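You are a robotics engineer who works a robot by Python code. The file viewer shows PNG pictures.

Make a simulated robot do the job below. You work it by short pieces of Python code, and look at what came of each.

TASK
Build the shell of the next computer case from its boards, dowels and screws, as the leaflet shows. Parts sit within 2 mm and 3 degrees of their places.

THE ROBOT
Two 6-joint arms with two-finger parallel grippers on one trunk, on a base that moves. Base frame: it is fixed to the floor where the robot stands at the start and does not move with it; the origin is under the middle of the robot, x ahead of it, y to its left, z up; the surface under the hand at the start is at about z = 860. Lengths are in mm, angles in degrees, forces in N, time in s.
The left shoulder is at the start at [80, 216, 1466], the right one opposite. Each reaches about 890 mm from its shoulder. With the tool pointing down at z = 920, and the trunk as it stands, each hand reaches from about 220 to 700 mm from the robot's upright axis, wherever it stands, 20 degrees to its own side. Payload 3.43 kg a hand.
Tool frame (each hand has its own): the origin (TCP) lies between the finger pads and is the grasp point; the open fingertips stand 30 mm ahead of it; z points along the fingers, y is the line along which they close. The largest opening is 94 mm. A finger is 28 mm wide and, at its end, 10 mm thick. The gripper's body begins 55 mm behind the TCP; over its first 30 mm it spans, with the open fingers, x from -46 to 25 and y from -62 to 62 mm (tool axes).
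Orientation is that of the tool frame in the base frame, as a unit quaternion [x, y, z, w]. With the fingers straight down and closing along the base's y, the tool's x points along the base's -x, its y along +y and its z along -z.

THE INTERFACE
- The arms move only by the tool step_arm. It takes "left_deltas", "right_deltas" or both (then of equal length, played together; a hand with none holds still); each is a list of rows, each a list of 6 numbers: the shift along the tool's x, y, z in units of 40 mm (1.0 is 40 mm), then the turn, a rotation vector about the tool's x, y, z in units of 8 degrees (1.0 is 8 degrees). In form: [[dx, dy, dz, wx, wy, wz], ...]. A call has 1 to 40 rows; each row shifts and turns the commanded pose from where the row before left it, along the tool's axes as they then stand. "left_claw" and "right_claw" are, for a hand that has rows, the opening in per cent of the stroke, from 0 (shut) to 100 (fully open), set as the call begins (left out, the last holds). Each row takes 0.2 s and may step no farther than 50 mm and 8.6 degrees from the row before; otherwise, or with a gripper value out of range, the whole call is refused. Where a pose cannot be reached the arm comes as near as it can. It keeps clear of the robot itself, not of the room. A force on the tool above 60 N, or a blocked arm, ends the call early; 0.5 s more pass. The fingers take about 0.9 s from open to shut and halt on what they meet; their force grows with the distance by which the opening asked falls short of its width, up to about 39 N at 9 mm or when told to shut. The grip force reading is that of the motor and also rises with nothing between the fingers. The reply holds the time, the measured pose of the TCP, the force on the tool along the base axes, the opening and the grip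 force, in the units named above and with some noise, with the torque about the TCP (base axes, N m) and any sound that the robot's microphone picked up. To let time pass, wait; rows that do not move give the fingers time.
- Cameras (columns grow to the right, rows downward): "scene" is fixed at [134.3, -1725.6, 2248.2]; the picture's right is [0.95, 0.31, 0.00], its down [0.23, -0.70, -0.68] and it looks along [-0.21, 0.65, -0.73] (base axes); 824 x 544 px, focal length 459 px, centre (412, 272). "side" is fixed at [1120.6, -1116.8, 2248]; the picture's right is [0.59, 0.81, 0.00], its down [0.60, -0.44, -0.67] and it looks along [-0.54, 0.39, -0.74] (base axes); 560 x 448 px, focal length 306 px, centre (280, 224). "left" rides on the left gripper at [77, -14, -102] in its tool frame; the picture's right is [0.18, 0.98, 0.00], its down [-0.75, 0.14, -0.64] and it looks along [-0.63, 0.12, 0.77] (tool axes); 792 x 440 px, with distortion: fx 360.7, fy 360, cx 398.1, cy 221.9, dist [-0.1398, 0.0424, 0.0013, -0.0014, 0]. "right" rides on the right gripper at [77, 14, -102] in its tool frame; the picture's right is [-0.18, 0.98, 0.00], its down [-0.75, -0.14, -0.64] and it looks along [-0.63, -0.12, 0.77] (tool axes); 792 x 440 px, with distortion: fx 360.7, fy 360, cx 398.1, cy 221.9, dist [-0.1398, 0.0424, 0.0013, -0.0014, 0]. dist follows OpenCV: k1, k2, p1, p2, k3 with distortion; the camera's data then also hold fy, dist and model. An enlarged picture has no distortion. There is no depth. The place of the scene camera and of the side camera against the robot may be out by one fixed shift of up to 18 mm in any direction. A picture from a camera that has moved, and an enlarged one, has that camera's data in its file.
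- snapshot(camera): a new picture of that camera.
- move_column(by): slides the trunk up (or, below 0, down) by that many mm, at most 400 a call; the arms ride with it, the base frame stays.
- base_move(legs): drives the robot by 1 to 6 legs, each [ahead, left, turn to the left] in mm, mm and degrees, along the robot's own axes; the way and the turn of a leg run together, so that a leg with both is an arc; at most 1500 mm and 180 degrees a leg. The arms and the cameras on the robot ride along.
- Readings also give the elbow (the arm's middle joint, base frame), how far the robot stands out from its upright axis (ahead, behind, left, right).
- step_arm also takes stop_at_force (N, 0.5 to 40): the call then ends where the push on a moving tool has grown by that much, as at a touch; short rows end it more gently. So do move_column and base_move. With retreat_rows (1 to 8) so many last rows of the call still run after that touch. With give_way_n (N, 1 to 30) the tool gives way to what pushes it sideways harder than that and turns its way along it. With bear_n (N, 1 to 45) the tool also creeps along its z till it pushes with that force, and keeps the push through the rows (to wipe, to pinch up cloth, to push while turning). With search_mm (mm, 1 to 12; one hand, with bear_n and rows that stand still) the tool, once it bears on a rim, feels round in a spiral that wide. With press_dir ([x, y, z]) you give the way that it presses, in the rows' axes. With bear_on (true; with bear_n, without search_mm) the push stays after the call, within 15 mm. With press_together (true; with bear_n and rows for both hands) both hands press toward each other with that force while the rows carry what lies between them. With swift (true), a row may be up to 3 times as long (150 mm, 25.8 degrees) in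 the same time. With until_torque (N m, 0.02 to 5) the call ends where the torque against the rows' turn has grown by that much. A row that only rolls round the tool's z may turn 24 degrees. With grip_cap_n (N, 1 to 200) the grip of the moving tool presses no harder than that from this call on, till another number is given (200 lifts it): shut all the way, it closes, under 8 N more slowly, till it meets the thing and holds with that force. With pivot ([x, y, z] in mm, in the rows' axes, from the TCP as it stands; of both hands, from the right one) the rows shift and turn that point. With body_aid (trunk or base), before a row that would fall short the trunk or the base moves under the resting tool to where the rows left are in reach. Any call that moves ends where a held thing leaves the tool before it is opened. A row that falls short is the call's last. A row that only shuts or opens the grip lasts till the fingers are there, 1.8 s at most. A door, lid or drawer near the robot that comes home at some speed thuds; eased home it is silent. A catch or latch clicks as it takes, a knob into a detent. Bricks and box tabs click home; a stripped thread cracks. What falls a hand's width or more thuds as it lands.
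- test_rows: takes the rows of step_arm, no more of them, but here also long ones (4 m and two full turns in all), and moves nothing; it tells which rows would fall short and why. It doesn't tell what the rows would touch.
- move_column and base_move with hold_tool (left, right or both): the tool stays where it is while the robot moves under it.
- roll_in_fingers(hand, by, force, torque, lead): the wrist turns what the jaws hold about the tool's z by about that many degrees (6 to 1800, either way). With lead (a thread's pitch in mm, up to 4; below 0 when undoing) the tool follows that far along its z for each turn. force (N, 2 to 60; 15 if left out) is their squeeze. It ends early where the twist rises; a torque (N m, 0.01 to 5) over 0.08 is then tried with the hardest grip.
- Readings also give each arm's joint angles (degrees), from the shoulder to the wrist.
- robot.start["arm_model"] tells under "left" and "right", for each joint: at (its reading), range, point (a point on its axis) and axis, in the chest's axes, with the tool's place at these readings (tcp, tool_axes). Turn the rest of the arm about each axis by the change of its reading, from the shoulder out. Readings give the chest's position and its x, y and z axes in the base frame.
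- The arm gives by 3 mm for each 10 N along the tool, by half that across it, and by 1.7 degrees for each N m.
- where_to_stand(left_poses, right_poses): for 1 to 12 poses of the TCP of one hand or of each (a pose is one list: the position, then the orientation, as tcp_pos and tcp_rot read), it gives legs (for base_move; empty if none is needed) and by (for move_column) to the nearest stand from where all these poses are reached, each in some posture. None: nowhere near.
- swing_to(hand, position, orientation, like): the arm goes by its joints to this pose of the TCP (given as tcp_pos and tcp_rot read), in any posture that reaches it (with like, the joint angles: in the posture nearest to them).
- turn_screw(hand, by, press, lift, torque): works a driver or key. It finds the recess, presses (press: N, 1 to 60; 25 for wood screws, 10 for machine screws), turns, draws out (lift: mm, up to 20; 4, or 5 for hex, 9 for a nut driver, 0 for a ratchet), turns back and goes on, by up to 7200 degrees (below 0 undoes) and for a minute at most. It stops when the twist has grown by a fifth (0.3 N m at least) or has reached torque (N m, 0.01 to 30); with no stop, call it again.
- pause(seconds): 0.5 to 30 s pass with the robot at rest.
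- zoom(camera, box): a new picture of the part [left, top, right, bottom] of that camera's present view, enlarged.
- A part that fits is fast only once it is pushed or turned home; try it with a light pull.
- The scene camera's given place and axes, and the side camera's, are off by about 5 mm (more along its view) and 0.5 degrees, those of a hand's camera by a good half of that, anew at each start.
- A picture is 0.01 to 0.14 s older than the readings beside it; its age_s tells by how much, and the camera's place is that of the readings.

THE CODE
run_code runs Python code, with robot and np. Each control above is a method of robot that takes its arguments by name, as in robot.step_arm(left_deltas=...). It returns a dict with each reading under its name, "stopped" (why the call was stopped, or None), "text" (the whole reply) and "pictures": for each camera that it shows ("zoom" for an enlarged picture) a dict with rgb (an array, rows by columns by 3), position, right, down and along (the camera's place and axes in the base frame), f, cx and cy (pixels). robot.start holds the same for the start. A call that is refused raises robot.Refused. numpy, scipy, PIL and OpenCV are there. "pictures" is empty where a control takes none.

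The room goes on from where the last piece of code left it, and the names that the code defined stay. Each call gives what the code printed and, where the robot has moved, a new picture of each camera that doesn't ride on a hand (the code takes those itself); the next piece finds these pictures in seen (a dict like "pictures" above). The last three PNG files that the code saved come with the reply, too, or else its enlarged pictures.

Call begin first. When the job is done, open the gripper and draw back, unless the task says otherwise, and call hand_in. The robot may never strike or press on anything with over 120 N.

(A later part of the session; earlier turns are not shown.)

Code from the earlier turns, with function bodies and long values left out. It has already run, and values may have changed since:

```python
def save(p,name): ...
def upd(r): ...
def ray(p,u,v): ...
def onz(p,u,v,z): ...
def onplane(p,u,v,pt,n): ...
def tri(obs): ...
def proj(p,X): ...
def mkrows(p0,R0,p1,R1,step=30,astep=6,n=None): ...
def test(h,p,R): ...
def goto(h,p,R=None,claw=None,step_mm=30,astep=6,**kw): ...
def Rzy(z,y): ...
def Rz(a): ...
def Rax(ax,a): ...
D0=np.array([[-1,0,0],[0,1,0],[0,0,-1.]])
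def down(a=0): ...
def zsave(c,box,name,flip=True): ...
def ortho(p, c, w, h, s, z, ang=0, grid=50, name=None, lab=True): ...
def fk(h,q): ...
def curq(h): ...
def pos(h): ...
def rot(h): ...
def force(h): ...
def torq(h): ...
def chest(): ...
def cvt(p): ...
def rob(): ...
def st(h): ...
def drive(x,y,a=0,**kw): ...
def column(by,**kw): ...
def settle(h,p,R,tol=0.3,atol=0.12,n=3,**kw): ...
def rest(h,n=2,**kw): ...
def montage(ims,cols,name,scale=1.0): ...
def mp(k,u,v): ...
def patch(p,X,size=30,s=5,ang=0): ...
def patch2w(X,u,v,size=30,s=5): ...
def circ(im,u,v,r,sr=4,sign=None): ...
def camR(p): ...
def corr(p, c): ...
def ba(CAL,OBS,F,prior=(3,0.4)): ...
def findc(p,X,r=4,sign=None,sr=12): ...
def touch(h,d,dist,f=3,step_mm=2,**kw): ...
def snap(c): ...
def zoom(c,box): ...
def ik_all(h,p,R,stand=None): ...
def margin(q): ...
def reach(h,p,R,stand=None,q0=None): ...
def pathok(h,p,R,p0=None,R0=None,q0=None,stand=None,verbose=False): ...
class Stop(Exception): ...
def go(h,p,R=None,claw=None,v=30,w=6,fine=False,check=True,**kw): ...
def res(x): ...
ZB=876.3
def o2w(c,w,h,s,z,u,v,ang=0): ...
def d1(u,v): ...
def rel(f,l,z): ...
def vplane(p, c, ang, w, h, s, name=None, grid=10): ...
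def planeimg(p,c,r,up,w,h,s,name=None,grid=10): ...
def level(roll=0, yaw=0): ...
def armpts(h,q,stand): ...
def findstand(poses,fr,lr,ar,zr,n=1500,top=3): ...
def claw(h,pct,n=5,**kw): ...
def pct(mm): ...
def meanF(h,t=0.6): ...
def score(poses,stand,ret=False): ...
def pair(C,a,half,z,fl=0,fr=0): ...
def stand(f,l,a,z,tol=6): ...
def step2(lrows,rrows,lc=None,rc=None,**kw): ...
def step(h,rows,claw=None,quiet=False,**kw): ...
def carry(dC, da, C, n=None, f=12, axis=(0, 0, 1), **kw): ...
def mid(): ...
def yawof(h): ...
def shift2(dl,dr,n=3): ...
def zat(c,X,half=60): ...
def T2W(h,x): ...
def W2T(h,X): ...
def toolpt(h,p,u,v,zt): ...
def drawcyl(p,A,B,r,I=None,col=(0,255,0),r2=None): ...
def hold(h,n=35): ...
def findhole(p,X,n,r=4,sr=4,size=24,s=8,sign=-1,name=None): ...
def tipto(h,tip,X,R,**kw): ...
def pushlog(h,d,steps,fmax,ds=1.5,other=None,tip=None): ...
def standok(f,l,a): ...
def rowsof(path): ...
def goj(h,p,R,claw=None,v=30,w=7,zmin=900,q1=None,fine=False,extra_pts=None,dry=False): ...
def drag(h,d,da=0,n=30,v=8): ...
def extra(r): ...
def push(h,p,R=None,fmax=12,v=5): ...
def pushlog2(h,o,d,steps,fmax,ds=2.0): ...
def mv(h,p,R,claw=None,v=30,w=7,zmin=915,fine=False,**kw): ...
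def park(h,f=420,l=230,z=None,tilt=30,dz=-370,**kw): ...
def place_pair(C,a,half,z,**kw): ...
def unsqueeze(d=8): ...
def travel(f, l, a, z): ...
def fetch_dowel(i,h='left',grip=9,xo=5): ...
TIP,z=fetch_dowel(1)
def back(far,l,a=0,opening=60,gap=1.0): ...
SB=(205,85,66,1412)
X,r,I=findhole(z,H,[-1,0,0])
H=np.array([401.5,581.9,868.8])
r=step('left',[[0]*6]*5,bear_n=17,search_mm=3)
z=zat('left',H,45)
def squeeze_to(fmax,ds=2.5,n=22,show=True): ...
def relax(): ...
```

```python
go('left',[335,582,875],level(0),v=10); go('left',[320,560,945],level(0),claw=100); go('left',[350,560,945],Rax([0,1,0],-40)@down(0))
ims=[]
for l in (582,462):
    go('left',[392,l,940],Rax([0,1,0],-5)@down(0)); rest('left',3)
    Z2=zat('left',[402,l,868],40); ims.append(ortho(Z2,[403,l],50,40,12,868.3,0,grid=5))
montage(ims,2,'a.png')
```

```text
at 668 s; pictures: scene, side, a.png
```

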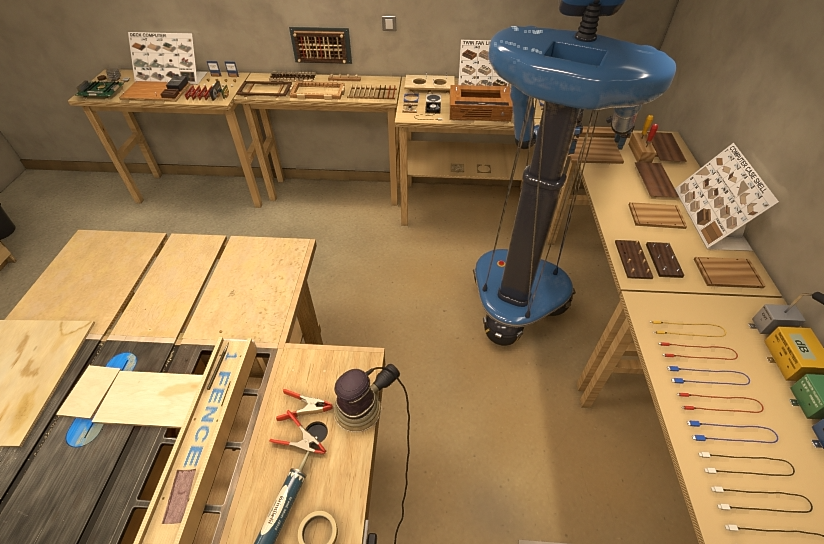

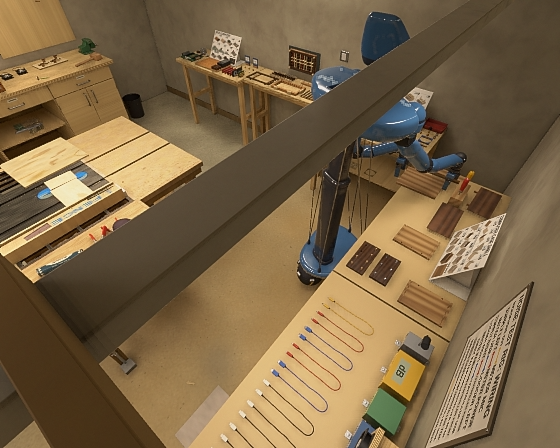

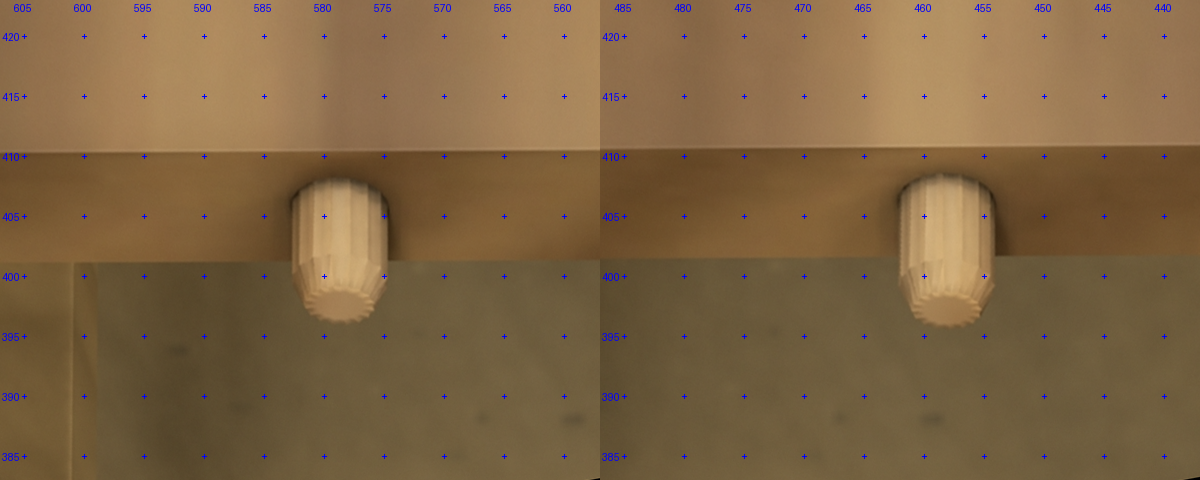

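```python
def to_level(l,z=945,f=320,claw=None):
    go('left',[f+30,l,z],Rax([0,1,0],-40)@down(0),claw=claw); go('left',[f,l,z],level(0))
def to_down(l,z=945,f=320,claw=None):
    go('left',[f,l,z],level(0),claw=claw); go('left',[f+30,l,z],Rax([0,1,0],-40)@down(0))
go('right',[696,580,894],down(0),v=5); go('right',[696,459,894],down(0),v=15); go('right',[689,459,893.5],down(0),v=3); print(st('right'))
to_level(480,claw=0); go('left',[345,458.5,868.3],level(0)); go('left',[358,458.5,868.3],level(0),fine=True)
touch('left',[1,0,0],20,3,1); print(st('left'))
squeeze_to(52,ds=2.2,n=26); relax()
go('left',[335,460,875],level(0),v=10); to_down(470,claw=100)
go('left',[392,460,940],Rax([0,1,0],-5)@down(0)); rest('left',3)
Z2=zat('left',[402,460,868],40); ortho(Z2,[403,460],50,40,12,868.3,0,grid=5,name='a.png')
```

```text
right p=[689.6 458.5 893.1] z=[-0.    -0.002 -1.   ] y=[ 0.002  1.    -0.002] F=[-0.2 -0.6 -0.7] T=[0.02 0.01 0.  ] w=60.1 g=0.0 J=[   9.   17.   83.    0. -100.   57.]
  >> stopped in row 10 (left hand): touch
left p=[367.7 458.1 868.6] z=[ 1.    -0.002 -0.   ] y=[ 0.002  1.    -0.003] F=[ 0.5 -0.   1. ] T=[-0.02 -0.03 -0.04] w=0.2 g=30.4 J=[  -5.   -9.   71.  104.  -65. -121.]
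force,gap [(4, 291.4), (9, 290.0), (13, 291.8), (16, 290.9), (21, 292.2), (27, 290.6), (29, 292.5), (36, 292.5), (40, 292.0), (42, 291.9), (47, 289.8), (53, 292.2)]
at 703 s; pictures: scene, side, a.png
```

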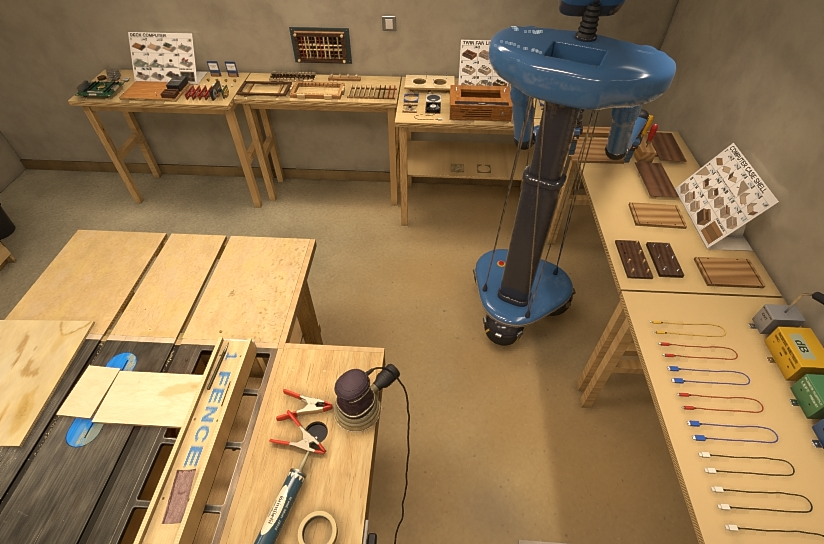

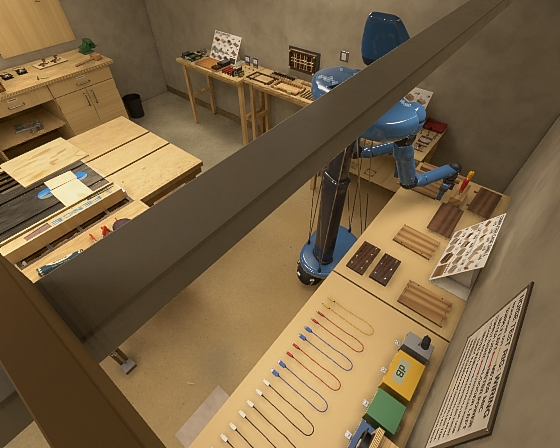

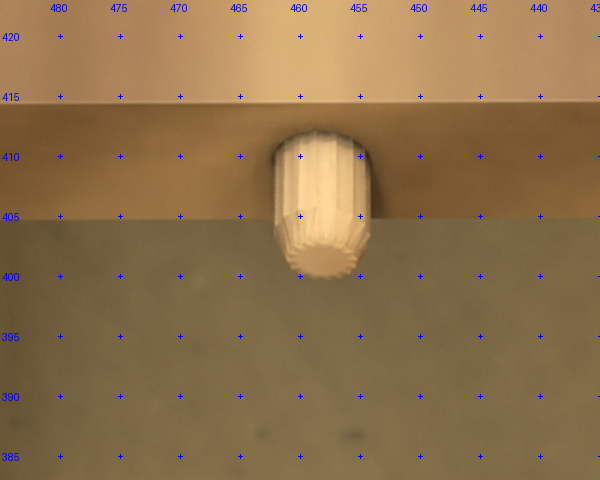

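```python
go('right',pos('right')+[3,0,45],down(0),v=15); go('right',[600,400,965],Rax([0,1,0],-15)@down(30),w=8)
go('left',[380,519,935],down(0),claw=pct(70)); go('left',[384,519,897],down(0),v=10)
push('left',[468-14,519,896],down(0)); go('left',pos('left')+[-8,0,0],v=5); go('left',[430,519,945],down(0),v=15)
go('left',[430,519,985],Rax([0,1,0],-12)@down(0),claw=100); rest('left',2)
p=snap('left'); ortho(p,[500,520],320,180,3,ZB,0,grid=10,name='b.png')
CA=np.array([718.7,-11.0]); aA=-3.06
poses=pair(CA,aA,98,950,0,180)+pair(CA,aA,89,893,0,180)+pair((590,0),45,89,893,0,180)+pair((469,0),90,89,893,0,180)+pair((469,0),90,98,950,0,180)
sA=findstand(poses,(0,200),(-350,0),(0,60),(1300,1500),n=400,top=2)
```

```text
left p=[451.8 519.3 896.7] z=[-0.001 -0.004 -1.   ] y=[-0.004  1.    -0.004] F=[-2.8  0.4 -0.6] T=[-0.03  0.13  0.04] w=70.1 g=0.4 J=[-32.  22.  76.   0. -99. -34.]
10.7 [ 147. -218.   16. 1463.] [[-8, 37, 52, 0, -89, -101], [-19, 28, 67, 0, -95, -53], [-9, 41, 34, 0, -75, -100], [-19, 31, 52, 0, -83, -52], [-8, 2, 94, 0, -96, -53], [-27, 26, 61, 0, -87, -92], [-19, -22, 116, 0, -94, 3], [-40, 23, 66, 0, -88, -124], [-19, -24, 127, 0, -104, 3], [-39, 23, 76, 0, -98, -125]]
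10.7 [ 121. -191.    9. 1466.] [[-3, 36, 53, 0, -89, -98], [-22, 36, 54, 0, -90, -56], [-4, 40, 36, 0, -76, -98], [-22, 42, 32, 0, -74, -56], [-4, 1, 95, 0, -95, -50], [-29, 32, 49, 0, -82, -97], [-18, -22, 115, 0, -93, 9], [-42, 27, 59, 0, -85, -130], [-18, -23, 126, 0, -103, 9], [-41, 27, 69, 0, -96, -130]]
at 715 s; pictures: scene, side, b.png
```

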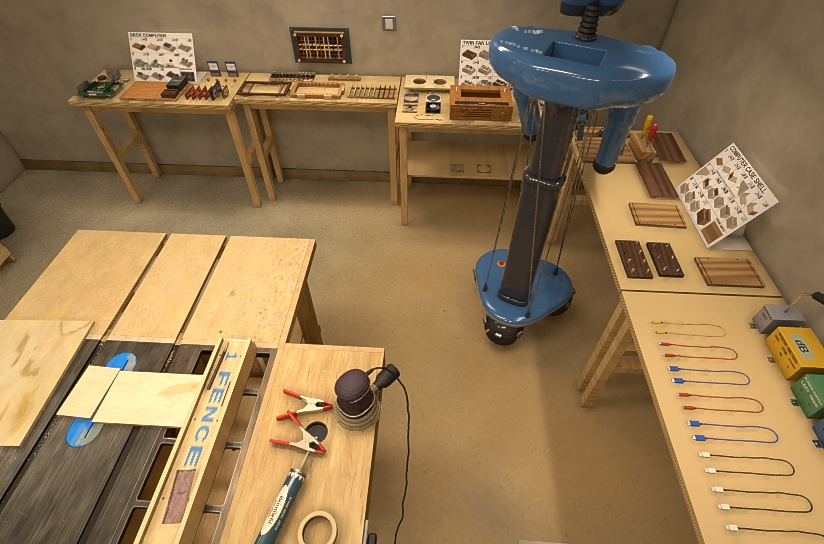

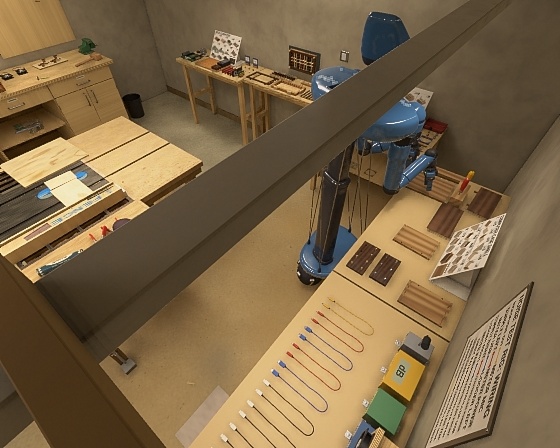

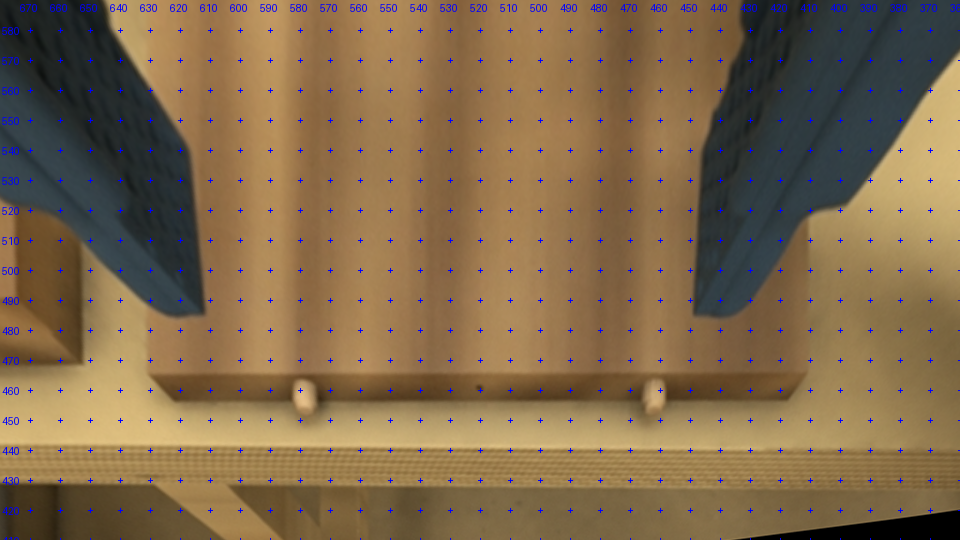

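```python
park('left'); park('right')
travel(135,-205,13,1463)
for h,p,R in pair(CA,aA,100,975,0,180):
    mv(h,p+[-60,0,25],Rax([0,1,0],-10)@R,claw=pct(60),w=8); go(h,p,R)
rest('left',2); pL=snap('left'); pR=snap('right')
montage([ortho(pL,[718,0],260,300,2,ZB,0,grid=20),ortho(pR,[718,0],260,300,2,ZB,0,grid=20)],2,'a.png')
```

```text
col None  1462.1
drive None  [78.3 83.4 66.3]
drive None  [  67.1 -200.3   11.3]
drive None  [ 139.3 -207.    13.1]
at 738 s; pictures: scene, side, a.png
```

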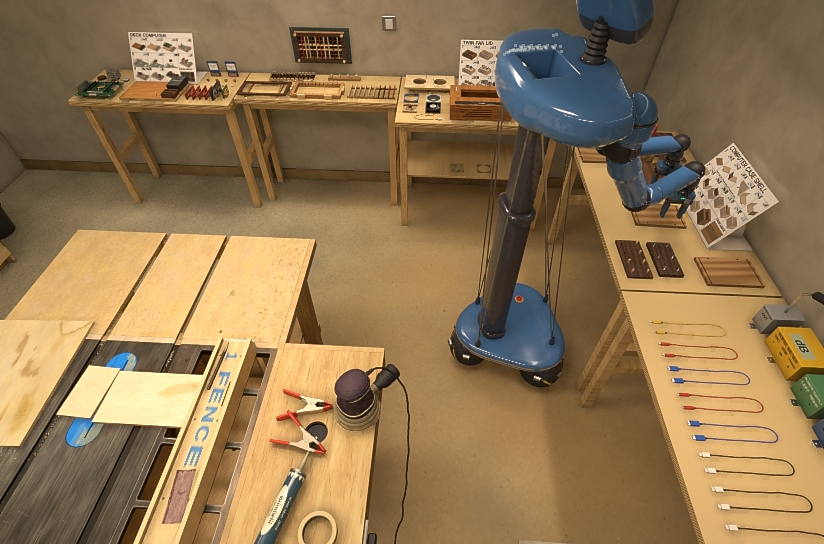

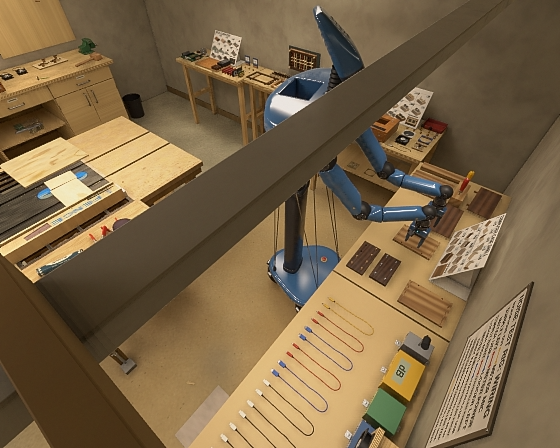

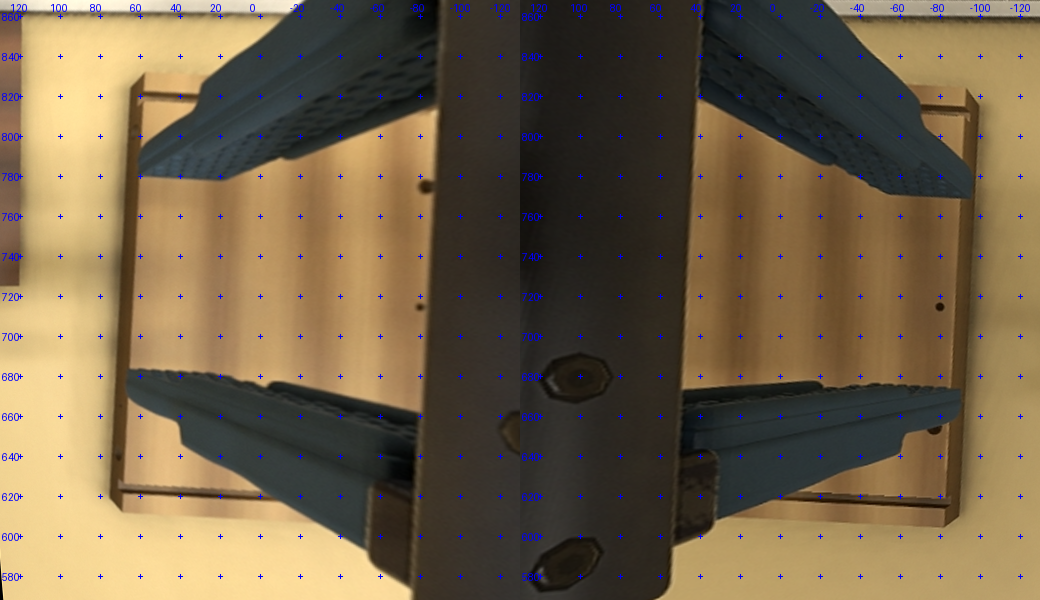

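```python
CA=np.array([718.7,-12.6])
for h,p,R in pair(CA,aA,97,912,0,180): go(h,p,R,fine=1.2)
for h,p,R in pair(CA,aA,95,894,0,180): go(h,p,R,v=8,stop_at_force=5)
carry([0,0,0],0,mid(),n=4,f=8); print(mid(),force('left'),force('right'))
m=mid(); carry([620-m[0],-5-m[1],0],3,m,f=8); print(mid(),yawof('left'))
for tf,ta in((580,-60),(530,-30),(470,0)):
    m=mid(); carry([tf-m[0],0-m[1],894-m[2]],ta-yawof('left'),m,f=8); print(mid(),yawof('left'),force('left').round(1),force('right').round(1))
unsqueeze()
shift2([-3,0,45],[3,0,45],n=4); rest('left',2)
pL=snap('left'); pR=snap('right')
montage([ortho(pL,[470,0],280,220,2.5,ZB,0,grid=10),ortho(pR,[470,0],280,220,2.5,ZB,0,grid=10)],2,'a.png')
```

```text
[719.441 -13.331 893.55 ] [2.298 6.835 0.   ] [-2.314 -6.519  1.6  ]
[619.647  -5.654 894.1  ] -90.03391858562725
[581.419   0.727 892.85 ] -59.96102618157611 [-2.4  6.9  1.8] [ 3.2 -6.7 -1.9]
[530.369   0.474 895.25 ] -29.87851258849524 [-8.5  6.3  2.5] [ 8.2 -6.  -2.3]
[470.639   1.472 894.3  ] -0.11384261464368112 [-8.7  1.1  0.3] [ 9.1 -1.1 -0.1]
[ 0.   0.5 -0.5] [ 0.3 -0.4  0.6]
at 763 s; pictures: scene, side, a.png
```

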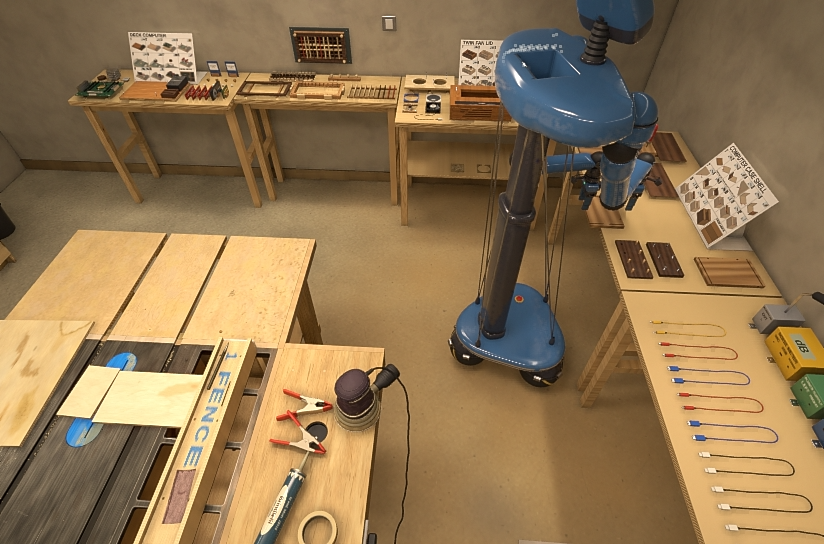

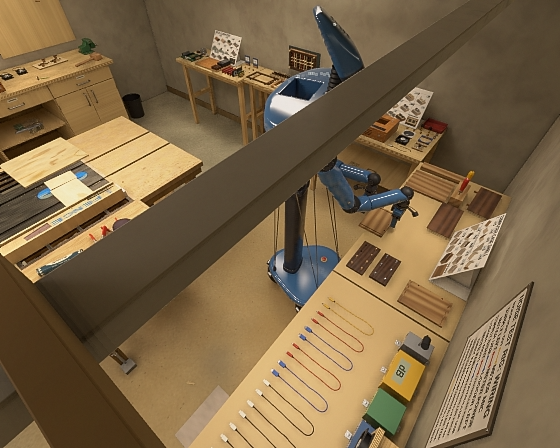

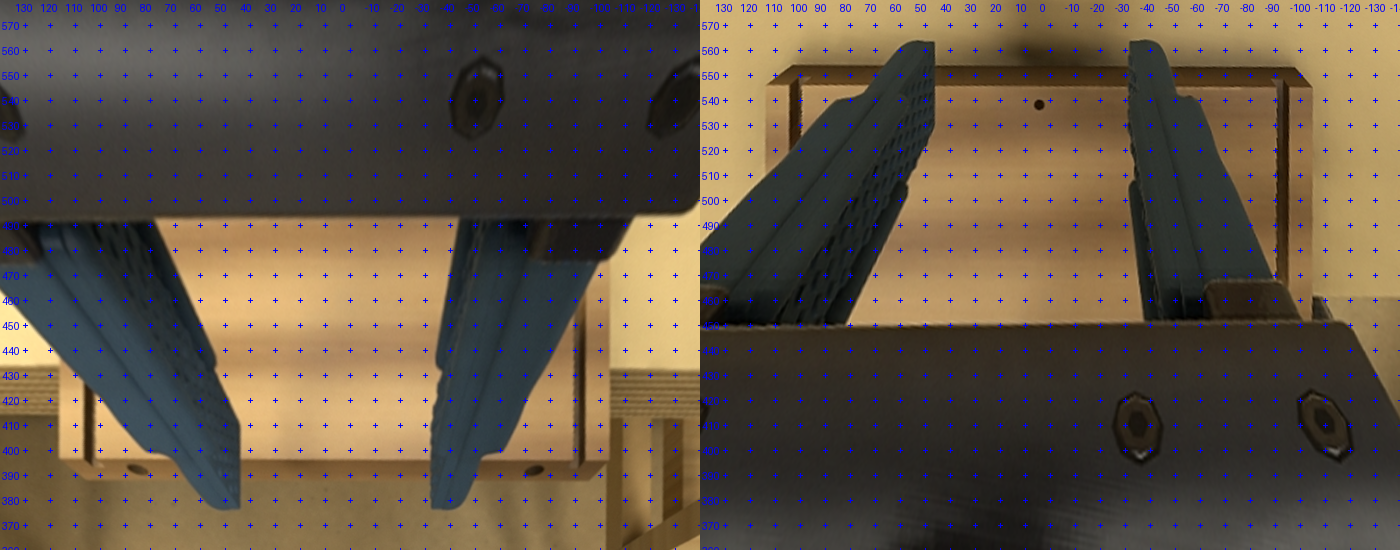

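```python
go('right',pos('right')+[0,-20,40]); go('right',[580,-200,1010],Rax([0,1,0],-10)@down(90),w=8); go('right',[570,-250,1020],Rax([0,1,0],-15)@down(30),w=8); park('right')
go('left',pos('left')+[0,30,45],Rax([0,1,0],-15)@down(0)); park('left')
Ly=lambda a:Rax([0,1,0],a)
poses=[('left',[330,5,868],level(-90)),('left',[410,5,868],level(-90)),('left',[410,5,920],level(-90)),('left',[330,5,980],Ly(45)@level(-90)),('left',[330,5,1020],down(90))]
sP=findstand(poses,(-150,150),(-550,-200),(20,70),(1400,1500),n=400,top=2)
```

```text
3.1 [  77. -325.   44. 1500.] [[-4, -4, 43, 133, -61, -62], [-16, 12, 22, 147, -61, -73], [-16, -3, 57, 138, -45, -57], [-14, -19, 112, 26, -55, 52], [-25, 4, 108, 0, -112, 71]]
3.5 [  51. -228.   46. 1500.] [[-37, -5, 45, -11, 51, 97], [-40, 12, 20, -7, 57, 94], [-40, -3, 56, -10, 37, 98], [-39, -19, 112, 6, -48, 81], [-42, 5, 106, 0, -111, 86]]
at 773 s; pictures: scene, side
```

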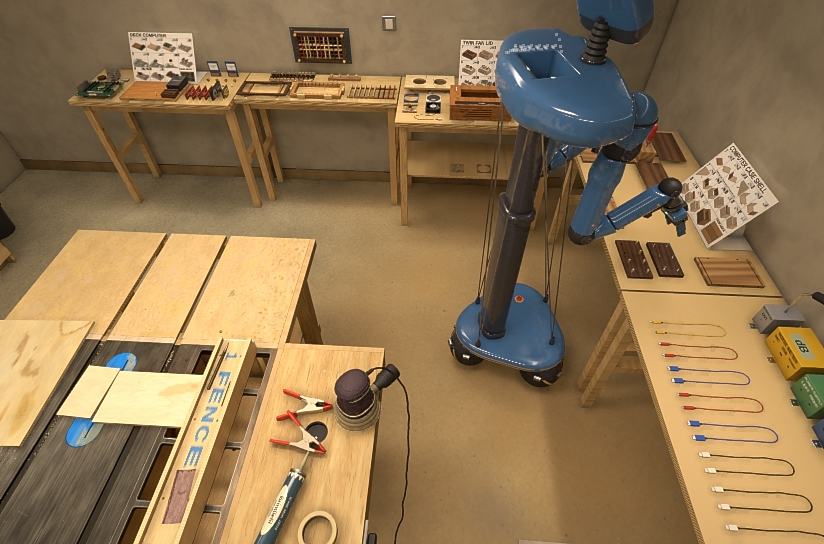

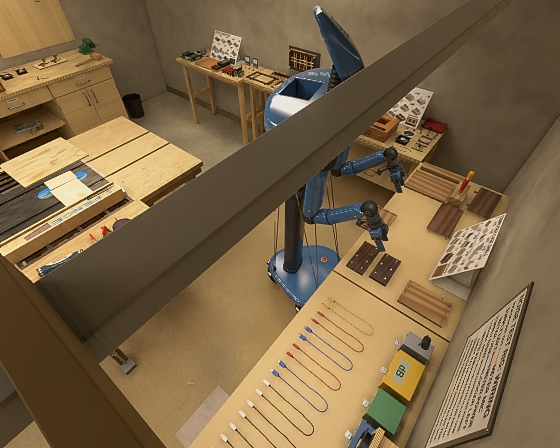

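```python
s_=(50,-430,58,1420); print(standok(*s_[:3]),score(poses[:3],s_,True))
travel(*s_)
mv('left',[290,20,960],Ly(-40)@down(0),claw=pct(50)); go('left',[290,10,930],level(0)); go('left',[320,5,875],level(-90),w=8)
go('left',[345,5.5,868.3],level(-90),fine=True); rest('left',2)
p=snap('left'); save(p,'a.png'); vplane(p,[396.3,5.5,868.3],0,240,60,4,'b.png',10); print(st('left'))
```

```text
True (np.float64(11.672894579300328), [array([ -8.425,   7.143,  51.251, 114.059, -56.482, -38.93 ]), array([-17.425,  21.34 ,  29.591, 126.353, -53.867, -51.275]), array([-17.425,  11.586,  56.409, 113.631, -45.239, -31.832])])
drive None  [  41.5 -210.8   12.8]
drive None  [  62.3 -427.6   57.9]
drive None  [  46.8 -430.9   58.3]
col None  1422.6
left p=[344.9   5.3 868.8] z=[ 1.    -0.002  0.004] y=[ 0.004 -0.001 -1.   ] F=[ 0.1  0.2 -0.9] T=[-0.    0.06  0.  ] w=50.1 g=0.0 J=[-11.  10.  48. 117. -56. -42.]
at 792 s; pictures: scene, side, a.png, b.png
```

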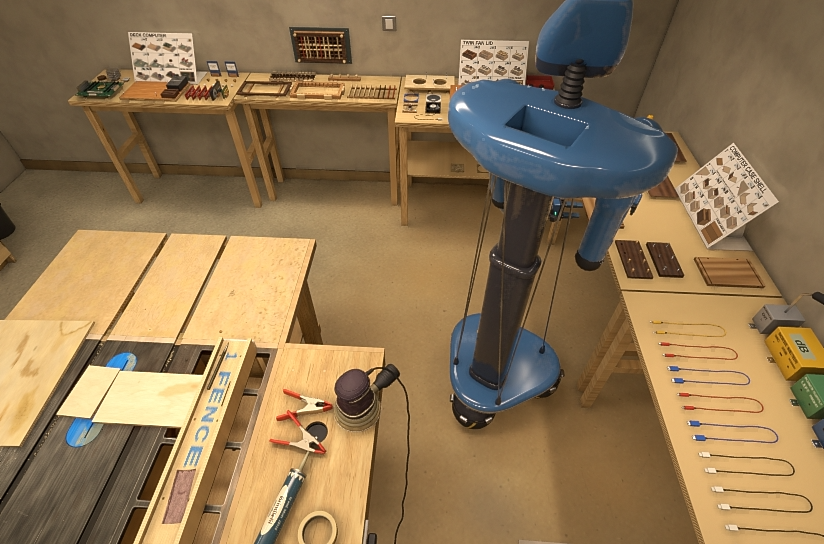

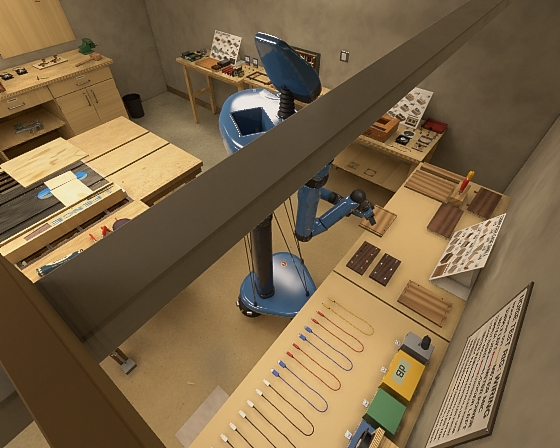

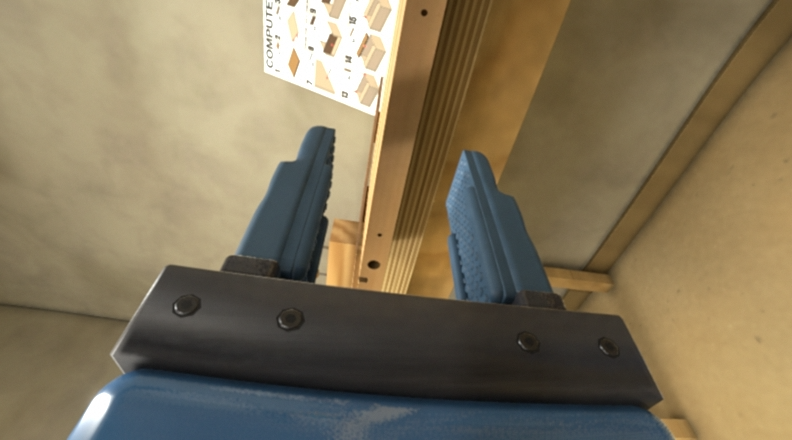

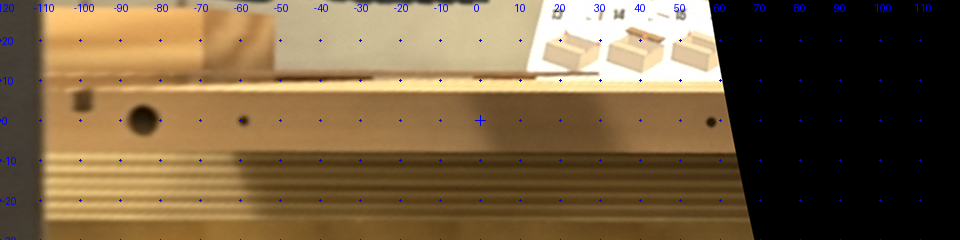

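```python
go('left',[400,6,868.3],level(-90),v=10,stop_at_force=4); go('left',[410,6,868.5],level(-90),v=4,fine=True); print(st('left'))
claw('left',0,7); print(st('left'))
G_side=(pos('left').copy(),rot('left').copy())
go('left',pos('left')+[0,0,25],level(-90),v=5); print(meanF('left',0.8),st('left'))
save(snap('left'),'a.png')
```

```text
left p=[411.4   6.7 869.7] z=[ 1.    -0.004  0.004] y=[ 0.004  0.001 -1.   ] F=[-0.   0.7  0.5] T=[ 0.01 -0.03 -0.05] w=50.1 g=0.1 J=[-18.  22.  29. 126. -54. -51.]
left p=[411.6   6.4 869.9] z=[ 1.     0.003 -0.005] y=[-0.005  0.002 -1.   ] F=[-0.7 -0.2 -0.1] T=[ 0.03  0.03 -0.05] w=19.4 g=39.2 J=[-18.  21.  32. 126. -52. -50.]
(array([ 0.605, -0.063, -2.6  ]), array([-0.009,  0.231,  0.01 ])) left p=[410.1   6.  893. ] z=[ 1.     0.001 -0.004] y=[-0.004 -0.007 -1.   ] F=[ 0.6 -0.1 -2.6] T=[-0.01  0.23  0.01] w=19.4 g=39.2 J=[-18.  15.  46. 120. -48. -40.]
at 804 s; pictures: scene, side, a.png
```

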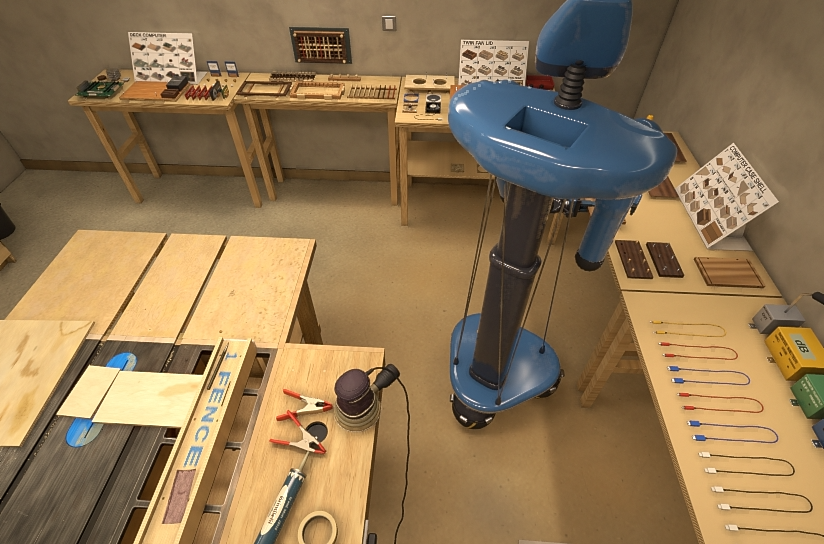

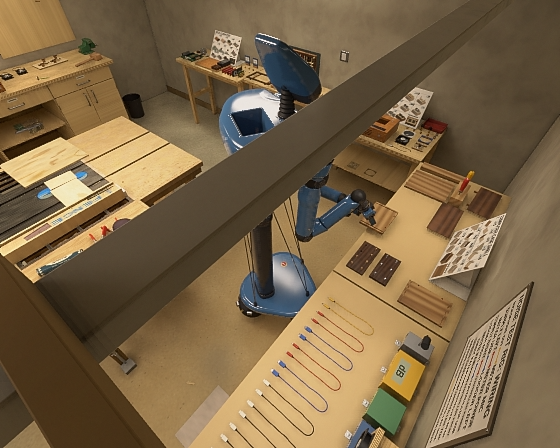

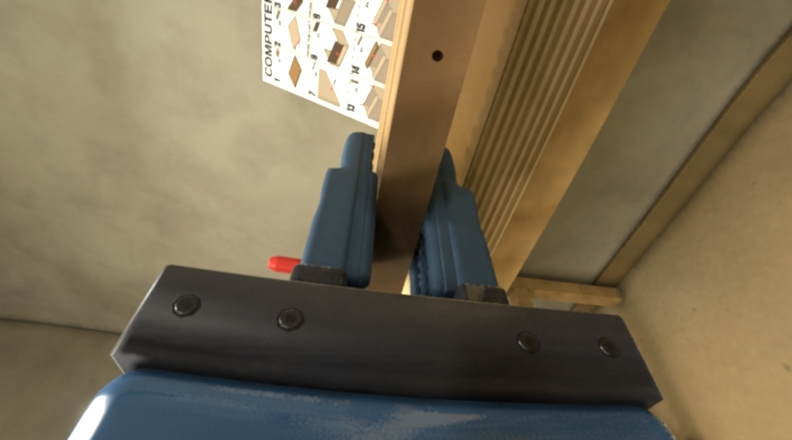

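```python
column(75)
for a,p in((30,[420,6,1005]),(60,[450,6,1025]),(90,[470,6,1030])):
    print(pathok('left',np.array(p,float),Ly(a)@level(-90))[:2]); go('left',p,Ly(a)@level(-90),w=4,v=15)
print(meanF('left',0.8),st('left'))
poses=[('left',[450,520,1030],down(90)),('left',[452,520,995],down(90)),('left',[420,520,1050],down(90)),('right',[590,520,906],down(90)),('right',[600,520,950],down(90)),('right',[600,520,960],down(170))]
sM=findstand(poses,(50,250),(-150,200),(30,90),(1400,1505),n=400,top=2)
```

```text
col None  1494.8
(True, 46.52537819807986)
(True, 41.16523591884045)
(True, 28.048568972386903)
(array([ 0.316,  0.017, -2.1  ]), array([-0.027, -0.024, -0.01 ])) left p=[ 469.8    5.2 1029.4] z=[ 0.002  0.004 -1.   ] y=[-1.    -0.001 -0.002] F=[ 0.3  0.  -2.1] T=[-0.03 -0.02 -0.01] w=19.4 g=39.9 J=[-34.  50.  37.  -0. -87.  66.]
16.5 [ 236.  -10.   83. 1505.] [[-37, 44, 47, 0, -91, 45], [-37, 46, 36, 0, -82, 45], [-35, 39, 60, 0, -98, 42], [8, 25, 56, 0, -82, -15], [9, 24, 66, 0, -90, -16], [9, 24, 68, 0, -92, -96]]
15.7 [  76.   97.   65. 1505.] [[-39, 44, 46, 0, -90, 64], [-39, 47, 35, 0, -81, 64], [-38, 37, 62, 0, -99, 63], [8, 33, 44, 0, -77, -33], [9, 31, 55, 0, -86, -34], [9, 30, 58, 0, -88, -114]]
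at 813 s; pictures: scene, side
```

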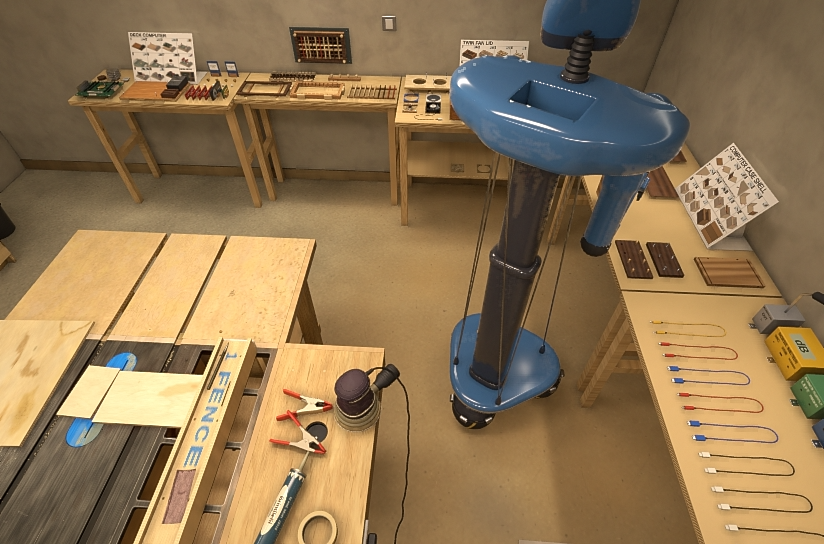

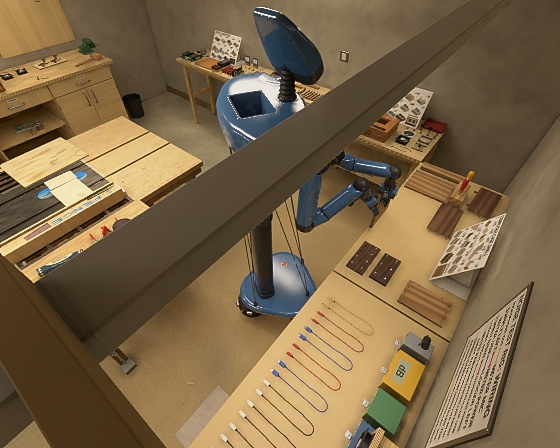

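```python
park('right',f=400,l=310)
go('left',rel(510,-10,1050),down(rob()[2]+20),v=15,w=4)
drive(50,50,70); stand(205,60,70,1497)
print(st('left'))
go('left',[430,520.5,1030],down(90),v=15,w=4); go('left',[432,520.5,1005],down(90),v=10,fine=True)
for R in (down(150),): print(pathok('right',np.array([590,470,990.]),Rz(150)@Ly(-20)@D0))
```

```text
drive None  [50.8 52.7 70.3]
drive None  [208.2  54.2  69.8]
left p=[ 395.8  528.5 1050. ] z=[-0.004  0.002 -1.   ] y=[-1.     0.005  0.004] F=[-0.2 -0.5 -3.2] T=[-0.    0.02  0.02] w=19.4 g=38.9 J=[ -28.   23.   89.   -0. -112.   48.]
(True, 6.719561865793253, array([   9.075,   12.861,   89.776,   20.425, -101.621,  -85.007]))
at 828 s; pictures: scene, side
```

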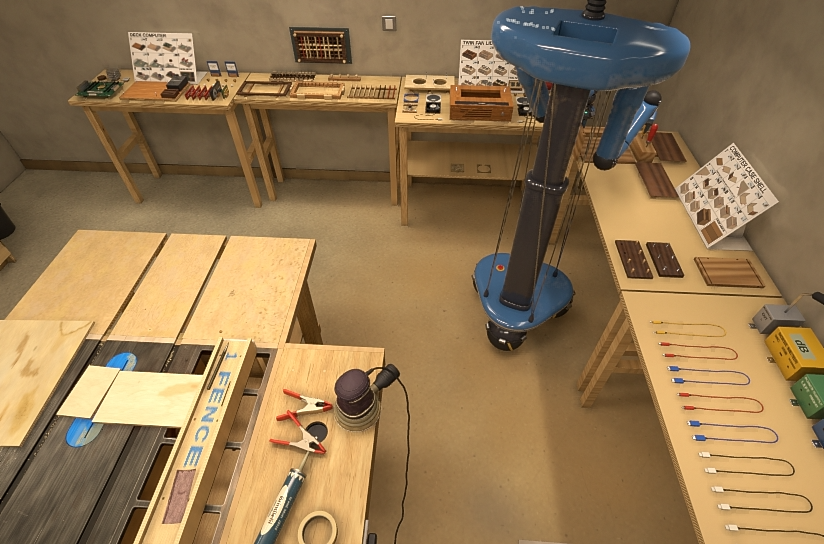

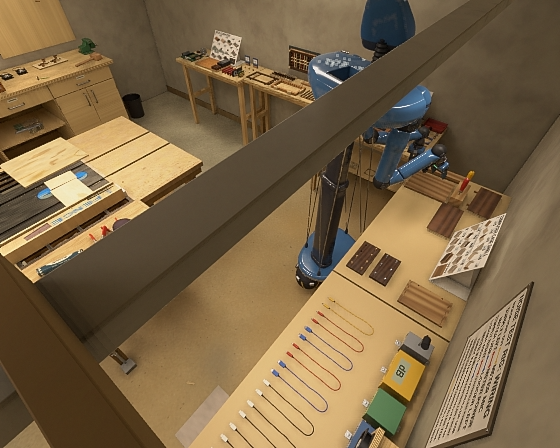

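```python
go('right',[600,440,1000],Rz(130)@Ly(-20)@D0,claw=100,w=8); go('right',[560,520,965],Rz(180)@Ly(-18)@D0,w=6); rest('right',3)
p=snap('right'); save(p,'a.png'); print(st('right'))
Zj=zoom('right',[200,20,600,240]); save(Zj,'b.png')
```

```text
right p=[561.2 518.1 964. ] z=[-0.307  0.001 -0.952] y=[ 0.001 -1.    -0.002] F=[ 0.8 -0.   1.1] T=[ 0.06 -0.03 -0.02] w=94.1 g=0.0 J=[   2.   24.   70.   17. -100. -110.]
at 834 s; pictures: scene, side, a.png, b.png
```

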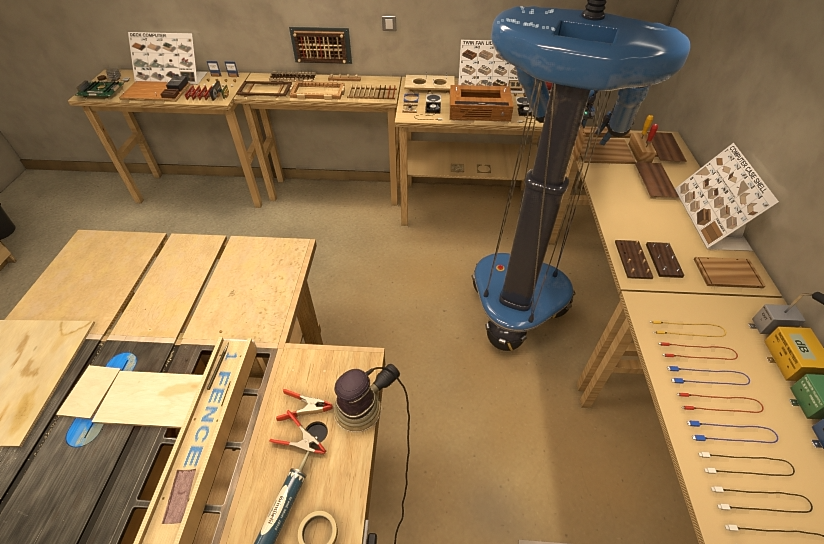

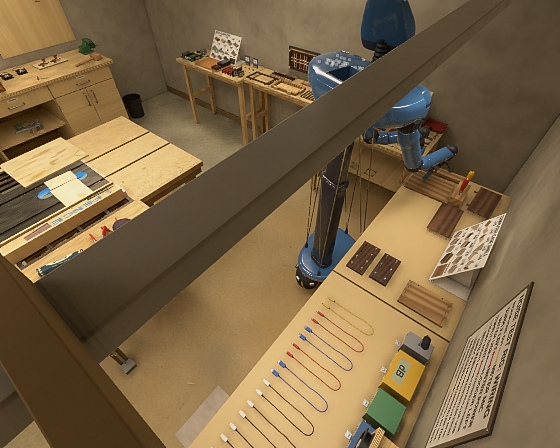

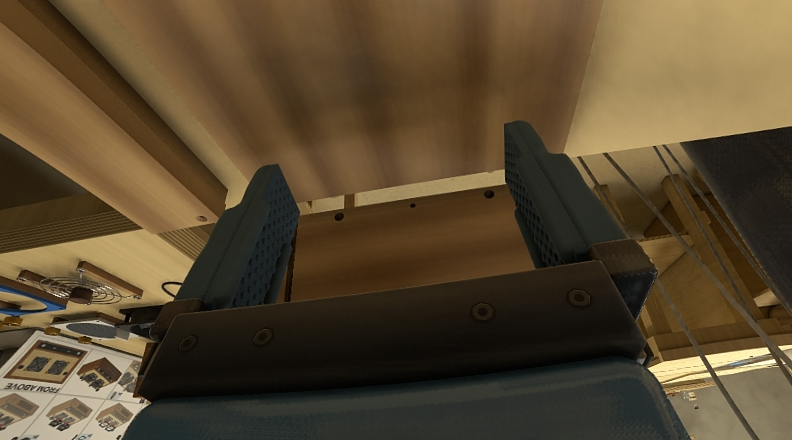

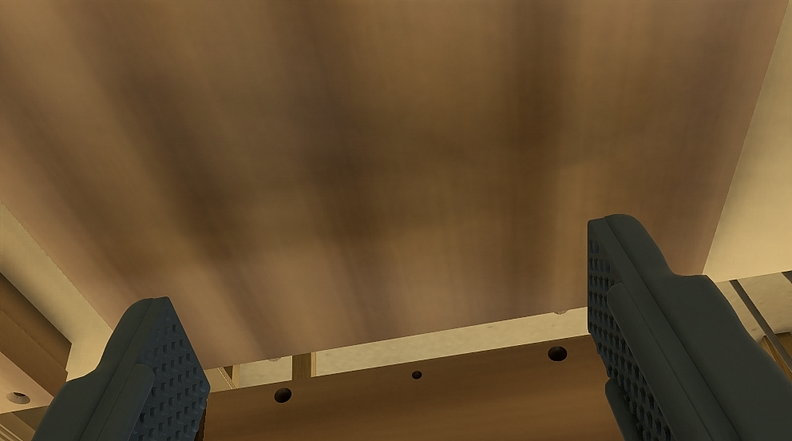

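```python
fi=pos('left')[0]+8
hs=[findhole(Zj,onplane(Zj,u,v,[fi,0,0],[1,0,0]),[1,0,0],r=r,sr=2)[:2] for u,v,r in((283,395,4),(417,375,2.2),(557,354,4))]
print(hs); print([W2T('left',h[0]).round(1) for h in hs])
print('dowel tips',onplane(Zj,275,359,[458,0,0],[1,0,0]),onplane(Zj,559,313,[458,0,0],[1,0,0]))
print('base edges',onz(Zj,52,261,ZB),onz(Zj,110,329,ZB),onz(Zj,704,274,ZB),onz(Zj,788,2,ZB),onz(Zj,210,367,ZB),onz(Zj,586,307,ZB))
print(st('left'))
```

```text
[(array([440.178, 581.905, 878.473]), np.float64(3.9220199854547744)), (array([440.178, 521.953, 878.828]), np.float64(2.1309311498382186)), (array([440.178, 462.127, 879.152]), np.float64(3.887350487090648))]
[array([-58.7,  -7.8, 125.1]), array([  1.3,  -8. , 124.6]), array([ 61.1,  -8.1, 124.1])]
dowel tips [458.    579.547 872.115] [458.    460.607 872.242]
base edges [534.125 630.866 876.3  ] [497.515 631.135 876.3  ] [472.26  408.591 876.3  ] [570.63  409.875 876.3  ] [465.019 605.153 876.3  ] [464.149 451.249 876.3  ]
left p=[ 432.2  522.9 1003.4] z=[ 0.     0.003 -1.   ] y=[-1.     0.002 -0.   ] F=[ 1.2  0.8 -3.3] T=[-0.02  0.01 -0.02] w=19.4 g=39.3 J=[ -31.   26.   76.   -0. -101.   52.]
at 834 s; pictures: none, as the robot has not moved
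```

```python
Rs=Rz(-0.3)@down(90)
go('left',[446.5,521,998],Rs,v=5,fine=0.7); print(st('left'))
touch('left',[0,0,-1],10,2,0.5); print(meanF('left'),st('left'))
go('right',[575,520,990],Rz(180)@Ly(-6)@D0,w=5); rest('right',3)
Zj=zoom('right',[230,120,570,310]); save(Zj,'a.png'); print(st('left'))
```

```text
left p=[446.4 520.1 996.9] z=[ 0.  0. -1.] y=[-1.     0.002  0.   ] F=[ 0.5  0.4 -4. ] T=[-0.01  0.    0.01] w=19.4 g=39.0 J=[-32.  27.  71.  -0. -99.  53.]
  >> stopped in row 7 (left hand): touch
(array([-0.219, -0.043, -1.9  ]), array([ 0.124, -0.003,  0.02 ])) left p=[447.6 519.9 995.8] z=[-0.002  0.006 -1.   ] y=[-1.     0.001  0.002] F=[-0.2 -0.  -1.9] T=[ 0.12 -0.    0.02] w=19.4 g=38.4 J=[-32.  28.  71.  -0. -98.  53.]
left p=[447.6 520.  995.8] z=[-0.002  0.006 -1.   ] y=[-1.     0.001  0.002] F=[ 0.  -0.6 -1.9] T=[0.12 0.03 0.03] w=19.4 g=38.9 J=[-32.  28.  71.  -0. -98.  53.]
at 843 s; pictures: scene, side, a.png
```

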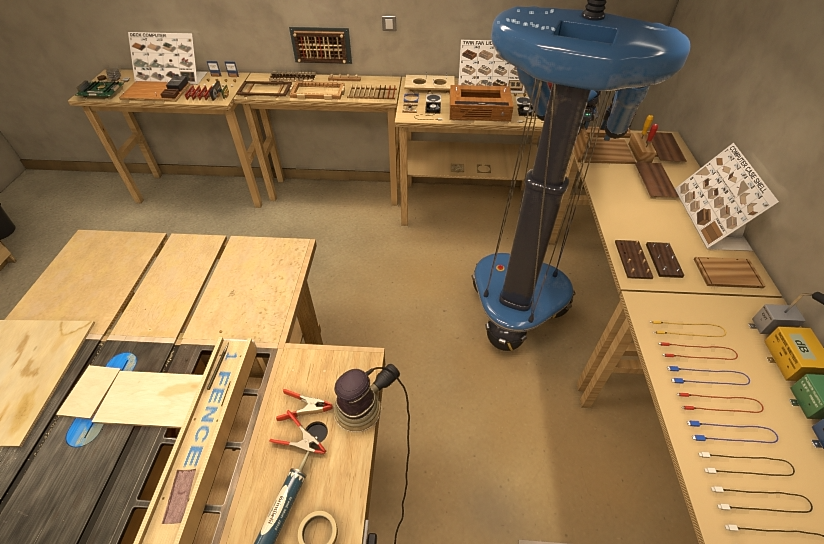

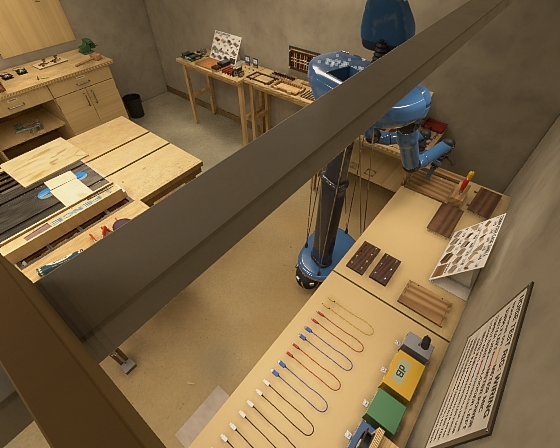

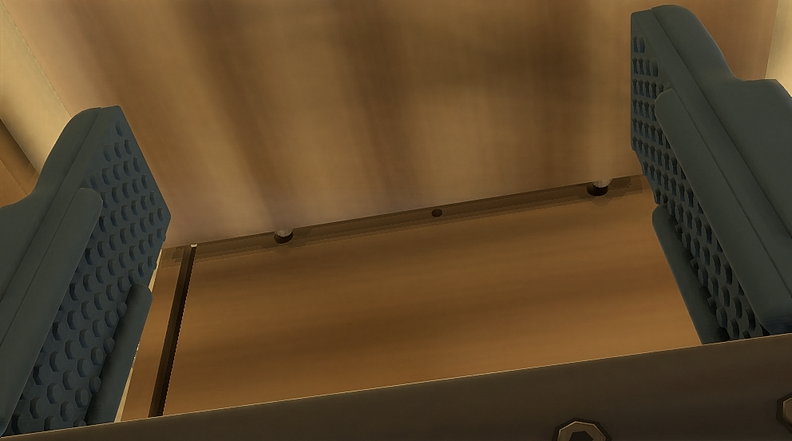

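```python
def nudge(h,d=(0,0,0),rv=(0,0,0),n=2,**kw):
    R=rot(h); row=list(R.T@np.array(d,float)/40)+list(R.T@np.array(rv,float)/8)
    return step(h,[[float(x) for x in row]]+[[0]*6]*n,**kw)
nudge('left',[0,0,-1.2],[0.3,0,0]); print(meanF('left'),st('left'))
def pairzoom(c,Xs,name,half=16):
    zs_=[zat(c,X,half) for X in Xs]; montage(zs_,len(Xs),name,0.8); return zs_
zz=pairzoom('right',[[458,580,868],[458,460,868]],'a.png',20)
```

```text
(array([-0.083, -1.429,  1.   ]), array([ 0.223, -0.093, -0.04 ])) left p=[447.6 520.2 995.7] z=[-0.001  0.004 -1.   ] y=[-1.     0.001  0.001] F=[-0.1 -1.4  1. ] T=[ 0.22 -0.09 -0.04] w=19.4 g=38.7 J=[-32.  28.  71.  -0. -98.  53.]
at 845 s; pictures: scene, side, a.png
```

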